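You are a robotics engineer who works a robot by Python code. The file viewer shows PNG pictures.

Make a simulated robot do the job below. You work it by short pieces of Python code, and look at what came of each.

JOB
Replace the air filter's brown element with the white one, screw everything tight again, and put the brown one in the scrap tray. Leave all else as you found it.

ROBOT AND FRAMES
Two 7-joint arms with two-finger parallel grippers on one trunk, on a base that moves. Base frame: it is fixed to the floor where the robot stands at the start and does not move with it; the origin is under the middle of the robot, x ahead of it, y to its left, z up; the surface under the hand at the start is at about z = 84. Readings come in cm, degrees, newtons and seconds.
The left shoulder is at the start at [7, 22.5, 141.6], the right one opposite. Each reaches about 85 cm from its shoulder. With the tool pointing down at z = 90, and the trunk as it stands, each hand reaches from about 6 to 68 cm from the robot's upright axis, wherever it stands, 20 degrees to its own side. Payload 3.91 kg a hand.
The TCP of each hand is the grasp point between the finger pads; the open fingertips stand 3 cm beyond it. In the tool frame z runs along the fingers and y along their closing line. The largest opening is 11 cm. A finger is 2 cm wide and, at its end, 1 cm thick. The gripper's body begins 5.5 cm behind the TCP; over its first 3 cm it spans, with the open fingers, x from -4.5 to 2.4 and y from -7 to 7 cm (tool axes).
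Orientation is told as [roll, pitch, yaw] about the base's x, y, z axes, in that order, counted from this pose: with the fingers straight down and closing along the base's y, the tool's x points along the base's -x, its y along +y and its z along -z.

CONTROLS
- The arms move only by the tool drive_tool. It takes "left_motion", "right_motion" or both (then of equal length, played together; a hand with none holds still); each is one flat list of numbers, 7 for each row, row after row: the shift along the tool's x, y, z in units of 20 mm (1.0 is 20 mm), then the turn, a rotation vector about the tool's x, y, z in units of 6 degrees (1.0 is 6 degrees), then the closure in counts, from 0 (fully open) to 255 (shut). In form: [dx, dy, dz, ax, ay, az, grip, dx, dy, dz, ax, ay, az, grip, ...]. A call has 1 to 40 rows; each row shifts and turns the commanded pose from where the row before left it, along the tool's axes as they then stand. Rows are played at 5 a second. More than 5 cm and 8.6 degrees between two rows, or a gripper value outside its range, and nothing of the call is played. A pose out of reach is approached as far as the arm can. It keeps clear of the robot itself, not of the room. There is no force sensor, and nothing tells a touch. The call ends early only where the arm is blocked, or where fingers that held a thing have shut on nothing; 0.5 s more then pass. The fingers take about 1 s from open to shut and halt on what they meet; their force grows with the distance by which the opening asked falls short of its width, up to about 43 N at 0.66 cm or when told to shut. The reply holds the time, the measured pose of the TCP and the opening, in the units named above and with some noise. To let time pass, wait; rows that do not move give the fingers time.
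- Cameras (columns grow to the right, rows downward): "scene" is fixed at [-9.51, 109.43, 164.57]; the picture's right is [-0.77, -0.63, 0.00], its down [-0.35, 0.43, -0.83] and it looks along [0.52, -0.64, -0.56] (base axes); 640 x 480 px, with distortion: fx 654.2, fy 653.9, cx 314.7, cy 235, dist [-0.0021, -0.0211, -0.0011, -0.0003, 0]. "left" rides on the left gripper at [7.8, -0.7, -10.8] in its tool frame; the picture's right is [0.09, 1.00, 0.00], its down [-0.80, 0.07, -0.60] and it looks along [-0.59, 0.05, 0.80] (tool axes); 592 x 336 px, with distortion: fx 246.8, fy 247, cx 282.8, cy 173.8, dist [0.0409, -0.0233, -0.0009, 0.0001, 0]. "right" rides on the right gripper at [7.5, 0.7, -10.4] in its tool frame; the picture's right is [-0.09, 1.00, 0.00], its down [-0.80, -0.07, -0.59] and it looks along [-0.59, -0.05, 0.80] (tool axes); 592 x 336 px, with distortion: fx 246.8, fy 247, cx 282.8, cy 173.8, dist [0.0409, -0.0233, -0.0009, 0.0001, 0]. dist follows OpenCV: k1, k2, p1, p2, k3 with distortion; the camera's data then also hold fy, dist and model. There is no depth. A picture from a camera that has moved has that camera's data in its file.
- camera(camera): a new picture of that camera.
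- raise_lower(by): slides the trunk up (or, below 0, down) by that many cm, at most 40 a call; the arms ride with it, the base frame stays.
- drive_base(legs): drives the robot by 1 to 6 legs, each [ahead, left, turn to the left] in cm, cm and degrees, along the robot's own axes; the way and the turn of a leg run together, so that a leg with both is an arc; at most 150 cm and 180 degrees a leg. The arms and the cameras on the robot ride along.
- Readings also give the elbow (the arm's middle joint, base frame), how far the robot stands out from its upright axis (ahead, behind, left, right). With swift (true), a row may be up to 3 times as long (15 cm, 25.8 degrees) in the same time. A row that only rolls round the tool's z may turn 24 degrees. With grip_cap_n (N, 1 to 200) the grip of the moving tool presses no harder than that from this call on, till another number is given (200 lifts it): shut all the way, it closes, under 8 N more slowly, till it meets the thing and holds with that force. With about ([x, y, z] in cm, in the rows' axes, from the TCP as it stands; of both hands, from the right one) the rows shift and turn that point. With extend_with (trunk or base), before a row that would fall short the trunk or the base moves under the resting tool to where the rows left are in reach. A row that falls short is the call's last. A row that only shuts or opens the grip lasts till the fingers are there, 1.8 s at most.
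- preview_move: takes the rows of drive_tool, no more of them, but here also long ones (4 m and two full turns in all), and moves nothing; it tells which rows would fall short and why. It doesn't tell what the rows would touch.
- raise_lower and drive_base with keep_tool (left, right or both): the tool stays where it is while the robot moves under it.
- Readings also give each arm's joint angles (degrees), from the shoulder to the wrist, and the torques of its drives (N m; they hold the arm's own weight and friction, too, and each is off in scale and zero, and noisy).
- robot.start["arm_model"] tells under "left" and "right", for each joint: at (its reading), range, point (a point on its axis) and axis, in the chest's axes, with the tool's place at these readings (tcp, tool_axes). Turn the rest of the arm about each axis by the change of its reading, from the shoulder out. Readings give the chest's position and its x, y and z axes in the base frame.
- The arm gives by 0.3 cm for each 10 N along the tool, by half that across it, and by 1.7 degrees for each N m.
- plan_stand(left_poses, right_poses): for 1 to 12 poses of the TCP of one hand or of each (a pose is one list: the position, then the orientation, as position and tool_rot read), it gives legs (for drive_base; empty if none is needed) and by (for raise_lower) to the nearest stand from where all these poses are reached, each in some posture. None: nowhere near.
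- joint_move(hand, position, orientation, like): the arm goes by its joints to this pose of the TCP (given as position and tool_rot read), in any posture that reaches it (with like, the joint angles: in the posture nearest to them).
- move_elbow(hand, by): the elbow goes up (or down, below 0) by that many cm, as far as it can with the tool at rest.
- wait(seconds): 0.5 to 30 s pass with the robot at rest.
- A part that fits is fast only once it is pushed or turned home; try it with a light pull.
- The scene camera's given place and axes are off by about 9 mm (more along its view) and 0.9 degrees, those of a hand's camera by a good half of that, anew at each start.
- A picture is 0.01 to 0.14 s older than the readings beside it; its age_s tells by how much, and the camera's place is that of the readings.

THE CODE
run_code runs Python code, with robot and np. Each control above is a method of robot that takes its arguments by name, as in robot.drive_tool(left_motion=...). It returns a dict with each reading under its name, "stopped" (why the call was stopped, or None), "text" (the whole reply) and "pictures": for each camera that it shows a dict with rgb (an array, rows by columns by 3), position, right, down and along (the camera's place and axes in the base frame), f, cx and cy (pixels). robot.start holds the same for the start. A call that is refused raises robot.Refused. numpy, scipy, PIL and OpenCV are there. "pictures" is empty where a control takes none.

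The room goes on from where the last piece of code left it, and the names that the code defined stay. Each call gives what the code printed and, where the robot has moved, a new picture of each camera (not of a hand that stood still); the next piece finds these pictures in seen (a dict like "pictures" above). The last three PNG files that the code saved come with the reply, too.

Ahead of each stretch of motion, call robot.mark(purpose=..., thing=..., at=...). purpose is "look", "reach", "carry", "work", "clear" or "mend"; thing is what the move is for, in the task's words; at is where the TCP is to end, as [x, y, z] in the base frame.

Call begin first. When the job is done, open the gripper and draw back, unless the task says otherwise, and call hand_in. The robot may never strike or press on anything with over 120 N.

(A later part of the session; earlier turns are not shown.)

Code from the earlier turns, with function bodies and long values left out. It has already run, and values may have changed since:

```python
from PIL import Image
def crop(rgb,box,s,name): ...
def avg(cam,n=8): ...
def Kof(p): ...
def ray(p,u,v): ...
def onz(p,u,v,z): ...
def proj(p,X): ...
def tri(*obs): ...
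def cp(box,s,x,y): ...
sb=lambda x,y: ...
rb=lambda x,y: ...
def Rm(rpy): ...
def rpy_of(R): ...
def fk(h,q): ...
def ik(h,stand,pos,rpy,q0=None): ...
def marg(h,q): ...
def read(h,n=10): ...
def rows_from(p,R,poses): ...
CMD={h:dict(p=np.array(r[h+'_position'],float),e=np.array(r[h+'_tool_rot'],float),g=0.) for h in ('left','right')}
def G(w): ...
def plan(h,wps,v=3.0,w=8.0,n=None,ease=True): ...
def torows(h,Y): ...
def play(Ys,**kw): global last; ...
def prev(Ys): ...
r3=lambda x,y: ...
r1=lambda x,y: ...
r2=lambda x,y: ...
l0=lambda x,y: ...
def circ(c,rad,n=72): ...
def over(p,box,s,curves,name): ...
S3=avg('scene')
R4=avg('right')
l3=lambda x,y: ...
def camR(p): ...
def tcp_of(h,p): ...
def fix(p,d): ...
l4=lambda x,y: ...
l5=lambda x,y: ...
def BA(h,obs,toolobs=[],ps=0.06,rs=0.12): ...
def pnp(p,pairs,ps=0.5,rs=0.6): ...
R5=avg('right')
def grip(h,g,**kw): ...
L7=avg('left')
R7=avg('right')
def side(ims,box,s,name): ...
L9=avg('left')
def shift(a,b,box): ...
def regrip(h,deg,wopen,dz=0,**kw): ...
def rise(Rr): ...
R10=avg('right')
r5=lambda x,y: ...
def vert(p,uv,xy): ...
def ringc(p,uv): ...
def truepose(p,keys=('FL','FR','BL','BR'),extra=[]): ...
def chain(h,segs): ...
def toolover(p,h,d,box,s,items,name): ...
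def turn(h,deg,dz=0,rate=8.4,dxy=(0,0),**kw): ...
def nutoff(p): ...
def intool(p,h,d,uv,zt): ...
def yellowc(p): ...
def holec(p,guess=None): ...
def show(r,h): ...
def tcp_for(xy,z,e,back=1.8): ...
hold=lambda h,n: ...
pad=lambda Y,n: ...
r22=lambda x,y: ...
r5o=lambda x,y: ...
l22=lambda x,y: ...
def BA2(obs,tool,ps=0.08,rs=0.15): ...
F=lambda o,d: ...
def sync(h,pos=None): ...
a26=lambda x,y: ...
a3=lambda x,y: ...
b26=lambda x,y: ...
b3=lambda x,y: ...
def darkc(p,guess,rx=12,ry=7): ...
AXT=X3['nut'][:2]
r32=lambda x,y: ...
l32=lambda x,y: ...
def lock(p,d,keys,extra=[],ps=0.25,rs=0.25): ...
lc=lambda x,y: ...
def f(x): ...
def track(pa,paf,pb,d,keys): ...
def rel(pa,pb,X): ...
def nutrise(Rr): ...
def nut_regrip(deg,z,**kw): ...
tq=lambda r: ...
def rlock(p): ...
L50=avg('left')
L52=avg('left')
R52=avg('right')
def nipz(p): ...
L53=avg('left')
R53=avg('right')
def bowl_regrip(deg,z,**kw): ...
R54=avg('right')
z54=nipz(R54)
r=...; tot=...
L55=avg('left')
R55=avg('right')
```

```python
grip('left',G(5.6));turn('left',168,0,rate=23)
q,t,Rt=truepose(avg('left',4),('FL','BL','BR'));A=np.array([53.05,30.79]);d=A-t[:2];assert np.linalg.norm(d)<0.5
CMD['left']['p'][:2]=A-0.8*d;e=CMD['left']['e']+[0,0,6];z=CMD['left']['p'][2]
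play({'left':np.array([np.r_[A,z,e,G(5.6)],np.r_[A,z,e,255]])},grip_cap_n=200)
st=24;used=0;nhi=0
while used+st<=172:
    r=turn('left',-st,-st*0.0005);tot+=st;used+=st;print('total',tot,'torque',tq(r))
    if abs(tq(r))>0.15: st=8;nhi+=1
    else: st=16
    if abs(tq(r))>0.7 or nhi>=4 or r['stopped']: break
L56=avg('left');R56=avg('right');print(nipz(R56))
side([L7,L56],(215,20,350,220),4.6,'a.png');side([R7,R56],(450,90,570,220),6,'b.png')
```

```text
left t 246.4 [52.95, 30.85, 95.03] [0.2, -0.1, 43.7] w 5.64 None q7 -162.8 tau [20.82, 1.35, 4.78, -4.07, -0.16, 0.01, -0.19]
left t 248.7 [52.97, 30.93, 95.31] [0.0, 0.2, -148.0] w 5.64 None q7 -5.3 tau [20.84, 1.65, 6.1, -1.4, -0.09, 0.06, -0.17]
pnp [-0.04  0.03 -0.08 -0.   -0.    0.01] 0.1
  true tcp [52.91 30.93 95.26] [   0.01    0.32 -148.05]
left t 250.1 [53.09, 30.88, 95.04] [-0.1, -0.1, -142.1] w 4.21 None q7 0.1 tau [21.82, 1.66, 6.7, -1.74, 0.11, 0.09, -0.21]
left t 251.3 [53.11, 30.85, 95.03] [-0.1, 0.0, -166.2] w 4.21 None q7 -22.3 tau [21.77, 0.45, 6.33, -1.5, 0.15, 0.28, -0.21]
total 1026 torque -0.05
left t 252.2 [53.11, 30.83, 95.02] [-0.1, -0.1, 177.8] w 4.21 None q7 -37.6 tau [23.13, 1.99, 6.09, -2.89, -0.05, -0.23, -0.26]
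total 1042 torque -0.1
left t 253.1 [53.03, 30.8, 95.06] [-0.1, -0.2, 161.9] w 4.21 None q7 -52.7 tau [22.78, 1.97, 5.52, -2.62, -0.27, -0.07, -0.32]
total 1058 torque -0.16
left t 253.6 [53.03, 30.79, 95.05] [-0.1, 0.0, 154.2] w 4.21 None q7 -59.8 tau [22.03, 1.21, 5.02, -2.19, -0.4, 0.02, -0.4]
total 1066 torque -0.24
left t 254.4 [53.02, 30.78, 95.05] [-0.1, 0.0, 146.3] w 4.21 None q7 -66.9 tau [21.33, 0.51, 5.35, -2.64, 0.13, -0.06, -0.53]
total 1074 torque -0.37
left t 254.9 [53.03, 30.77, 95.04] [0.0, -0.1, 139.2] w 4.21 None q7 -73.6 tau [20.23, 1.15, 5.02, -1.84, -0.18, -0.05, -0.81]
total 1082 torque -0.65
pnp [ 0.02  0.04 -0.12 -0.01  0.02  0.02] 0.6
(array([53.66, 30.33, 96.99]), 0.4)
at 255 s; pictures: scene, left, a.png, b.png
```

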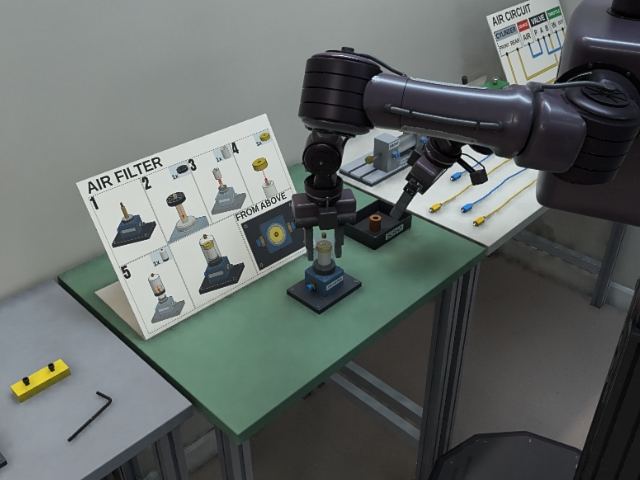

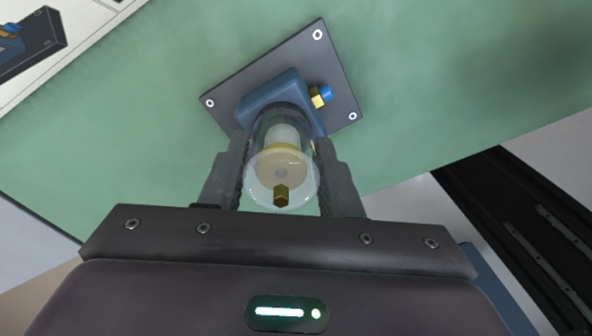

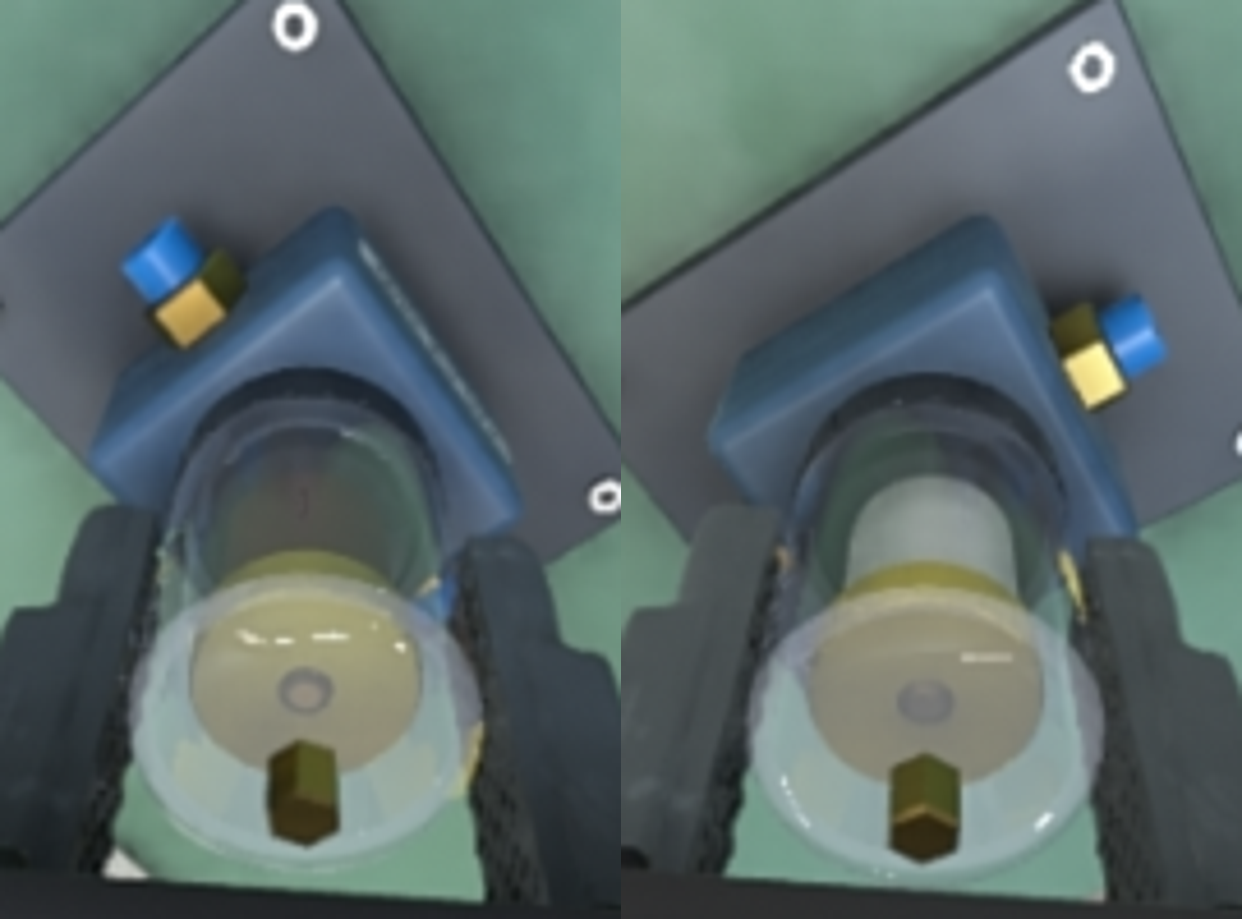

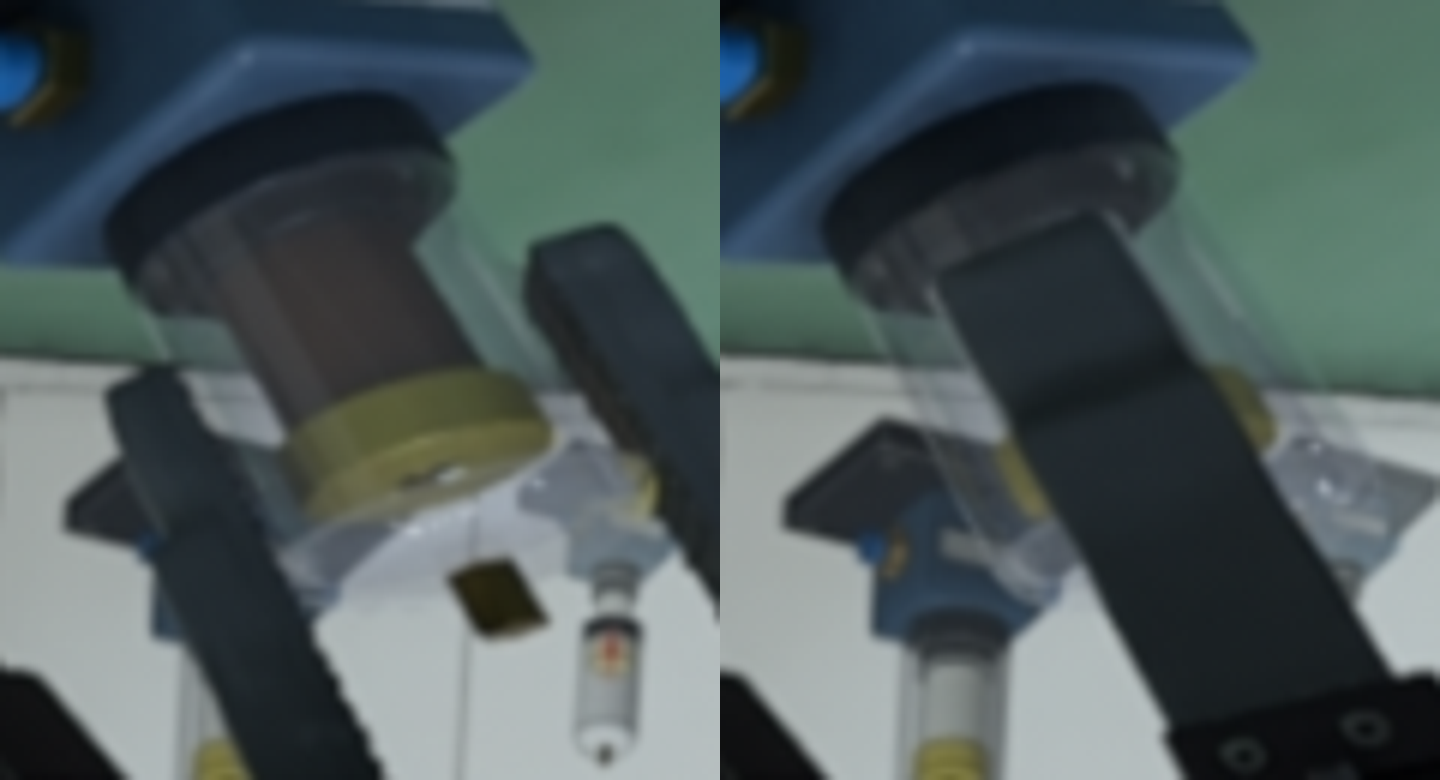

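```python
robot.mark(purpose='clear',thing='air filter bowl',at=[47,43,108])
grip('left',G(6.2));e=CMD['left']['e']
Y=plan('left',[([53.05,30.79,101.5],e,G(8)),([47,43,108],e,0)],v=2.5);prev({'left':Y});r=play({'left':Y})
S60=avg('scene');R60=avg('right');L60=avg('left')
print(nipz(R5),nipz(R60))
side([S3,S60],(270,160,430,330),4.6,'a.png');side([R4,R60],(440,70,570,215),5.6,'b.png')
d=np.abs(S60['rgb'].astype(int)-S3['rgb']).max(2);Image.fromarray(np.clip(d*4,0,255).astype(np.uint8)).resize((1120,840)).save('c.png')
```

```text
left t 255.6 [52.98, 30.8, 95.07] [0.1, -0.1, 138.0] w 6.2 None q7 -74.7 tau [21.8, 1.25, 5.28, -2.79, -0.08, 0.04, -0.19]
every row is in reach
left t 258.9 [47.04, 42.94, 108.07] [-0.1, -0.1, 137.8] w 10.94 None q7 -87.1 tau [16.36, -0.89, 5.71, -3.65, -0.14, -0.01, -0.16]
pnp [ 0.01  0.06 -0.05 -0.02  0.05  0.02] 0.6
pnp [ 0.01  0.05 -0.16  0.    0.01  0.03] 0.9
(array([53.07, 30.84, 96.98]), 0.99) (array([53.07, 30.84, 96.93]), 0.89)
at 259 s; pictures: scene, left, a.png, b.png, c.png
```

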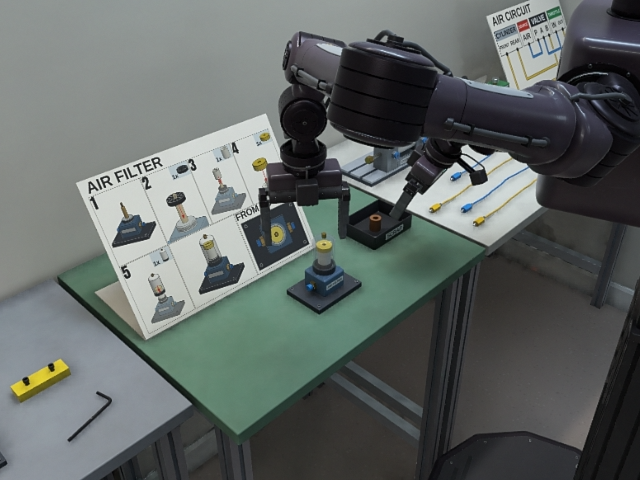

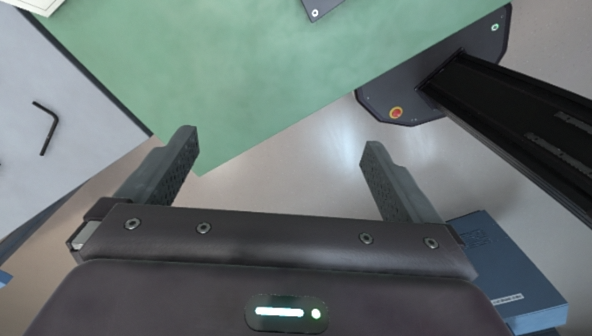

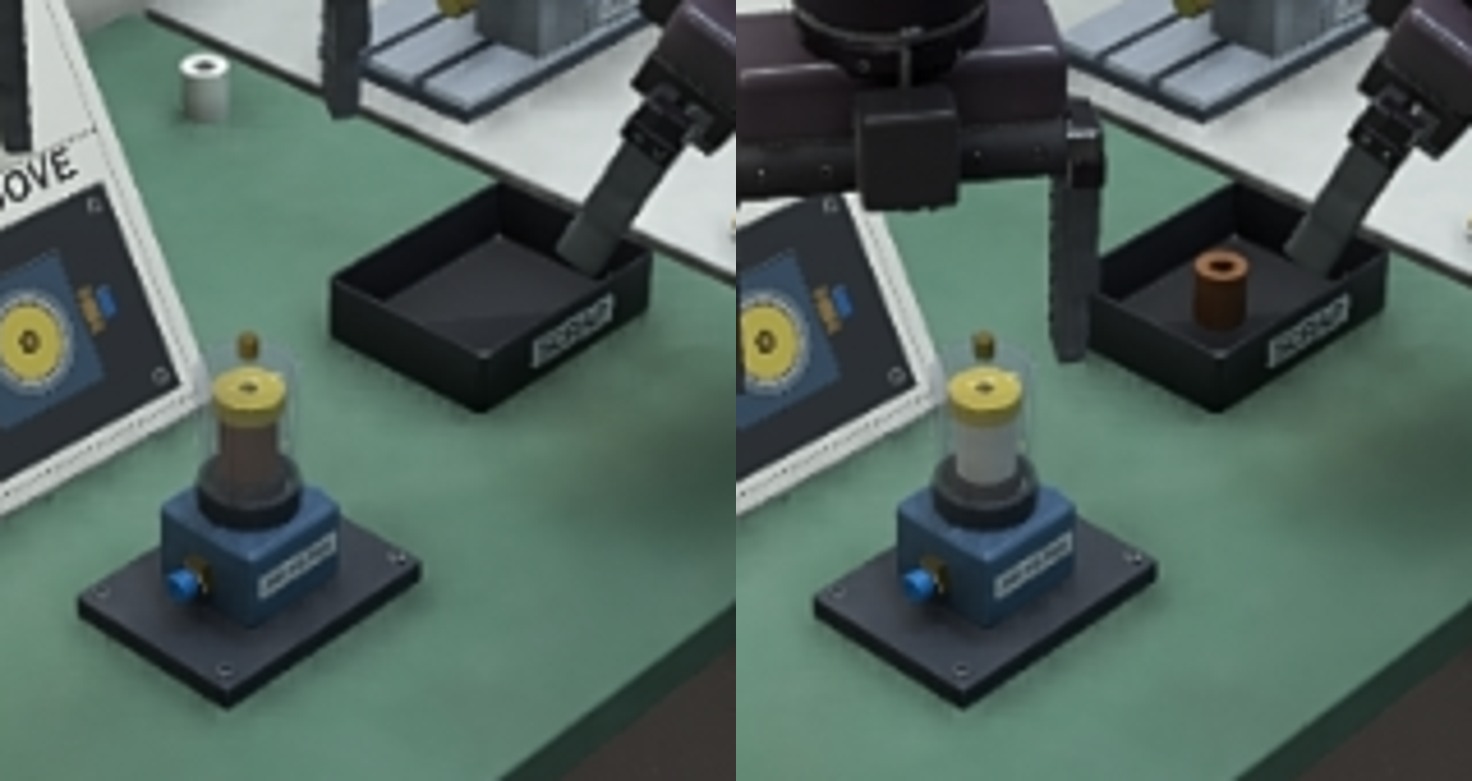

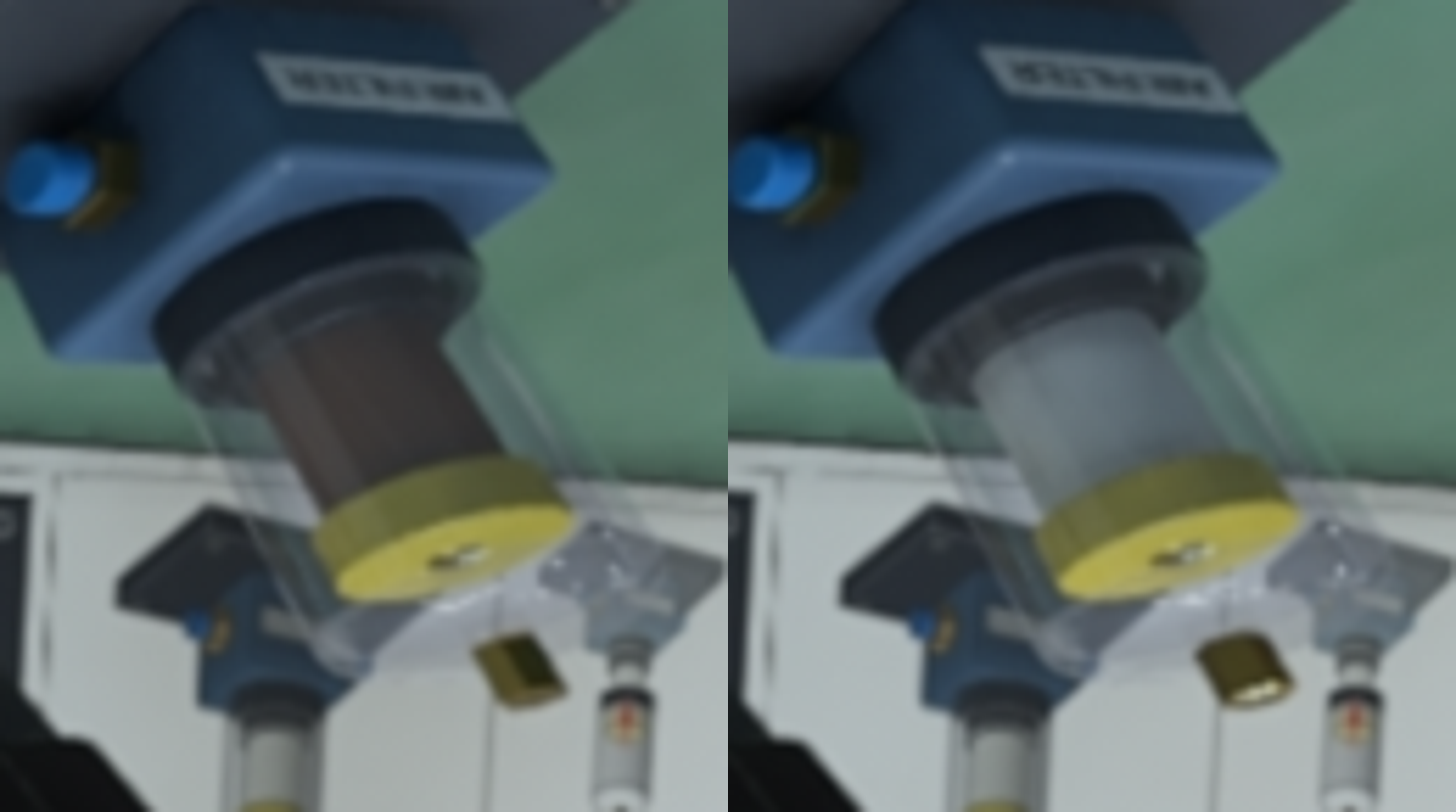

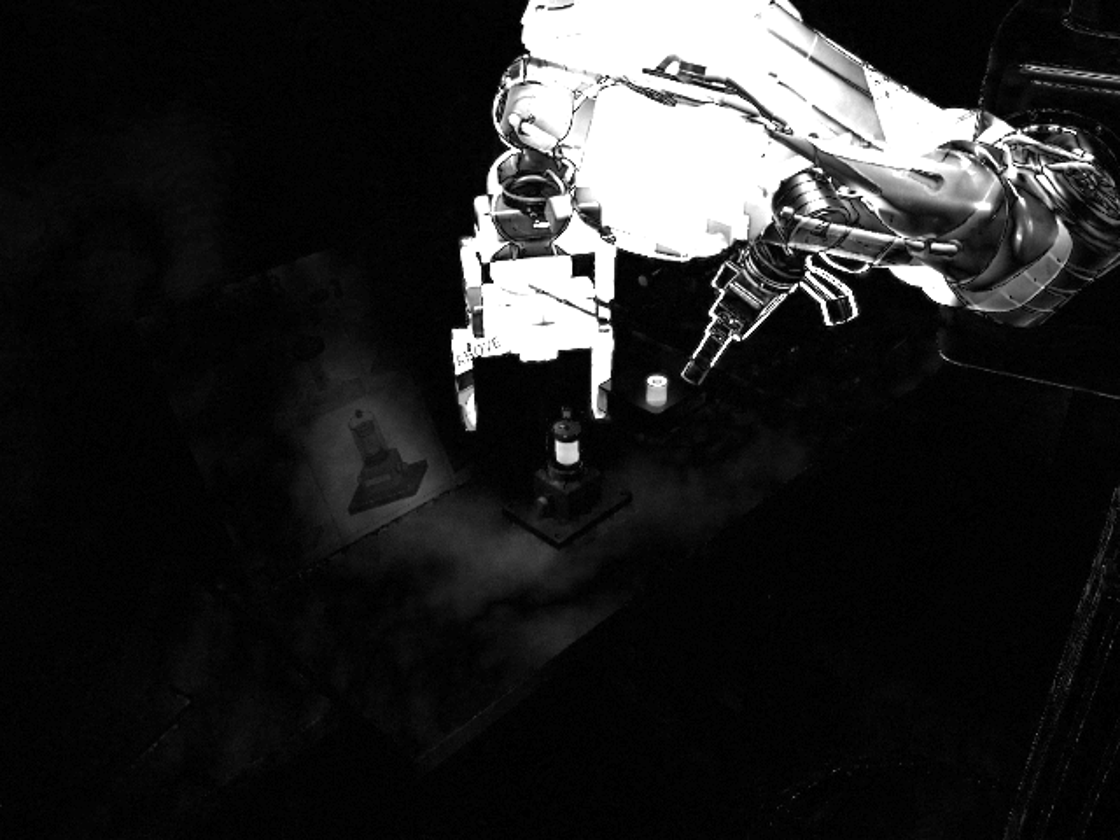

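Request:
hand_in()

```text
Handed in.
```

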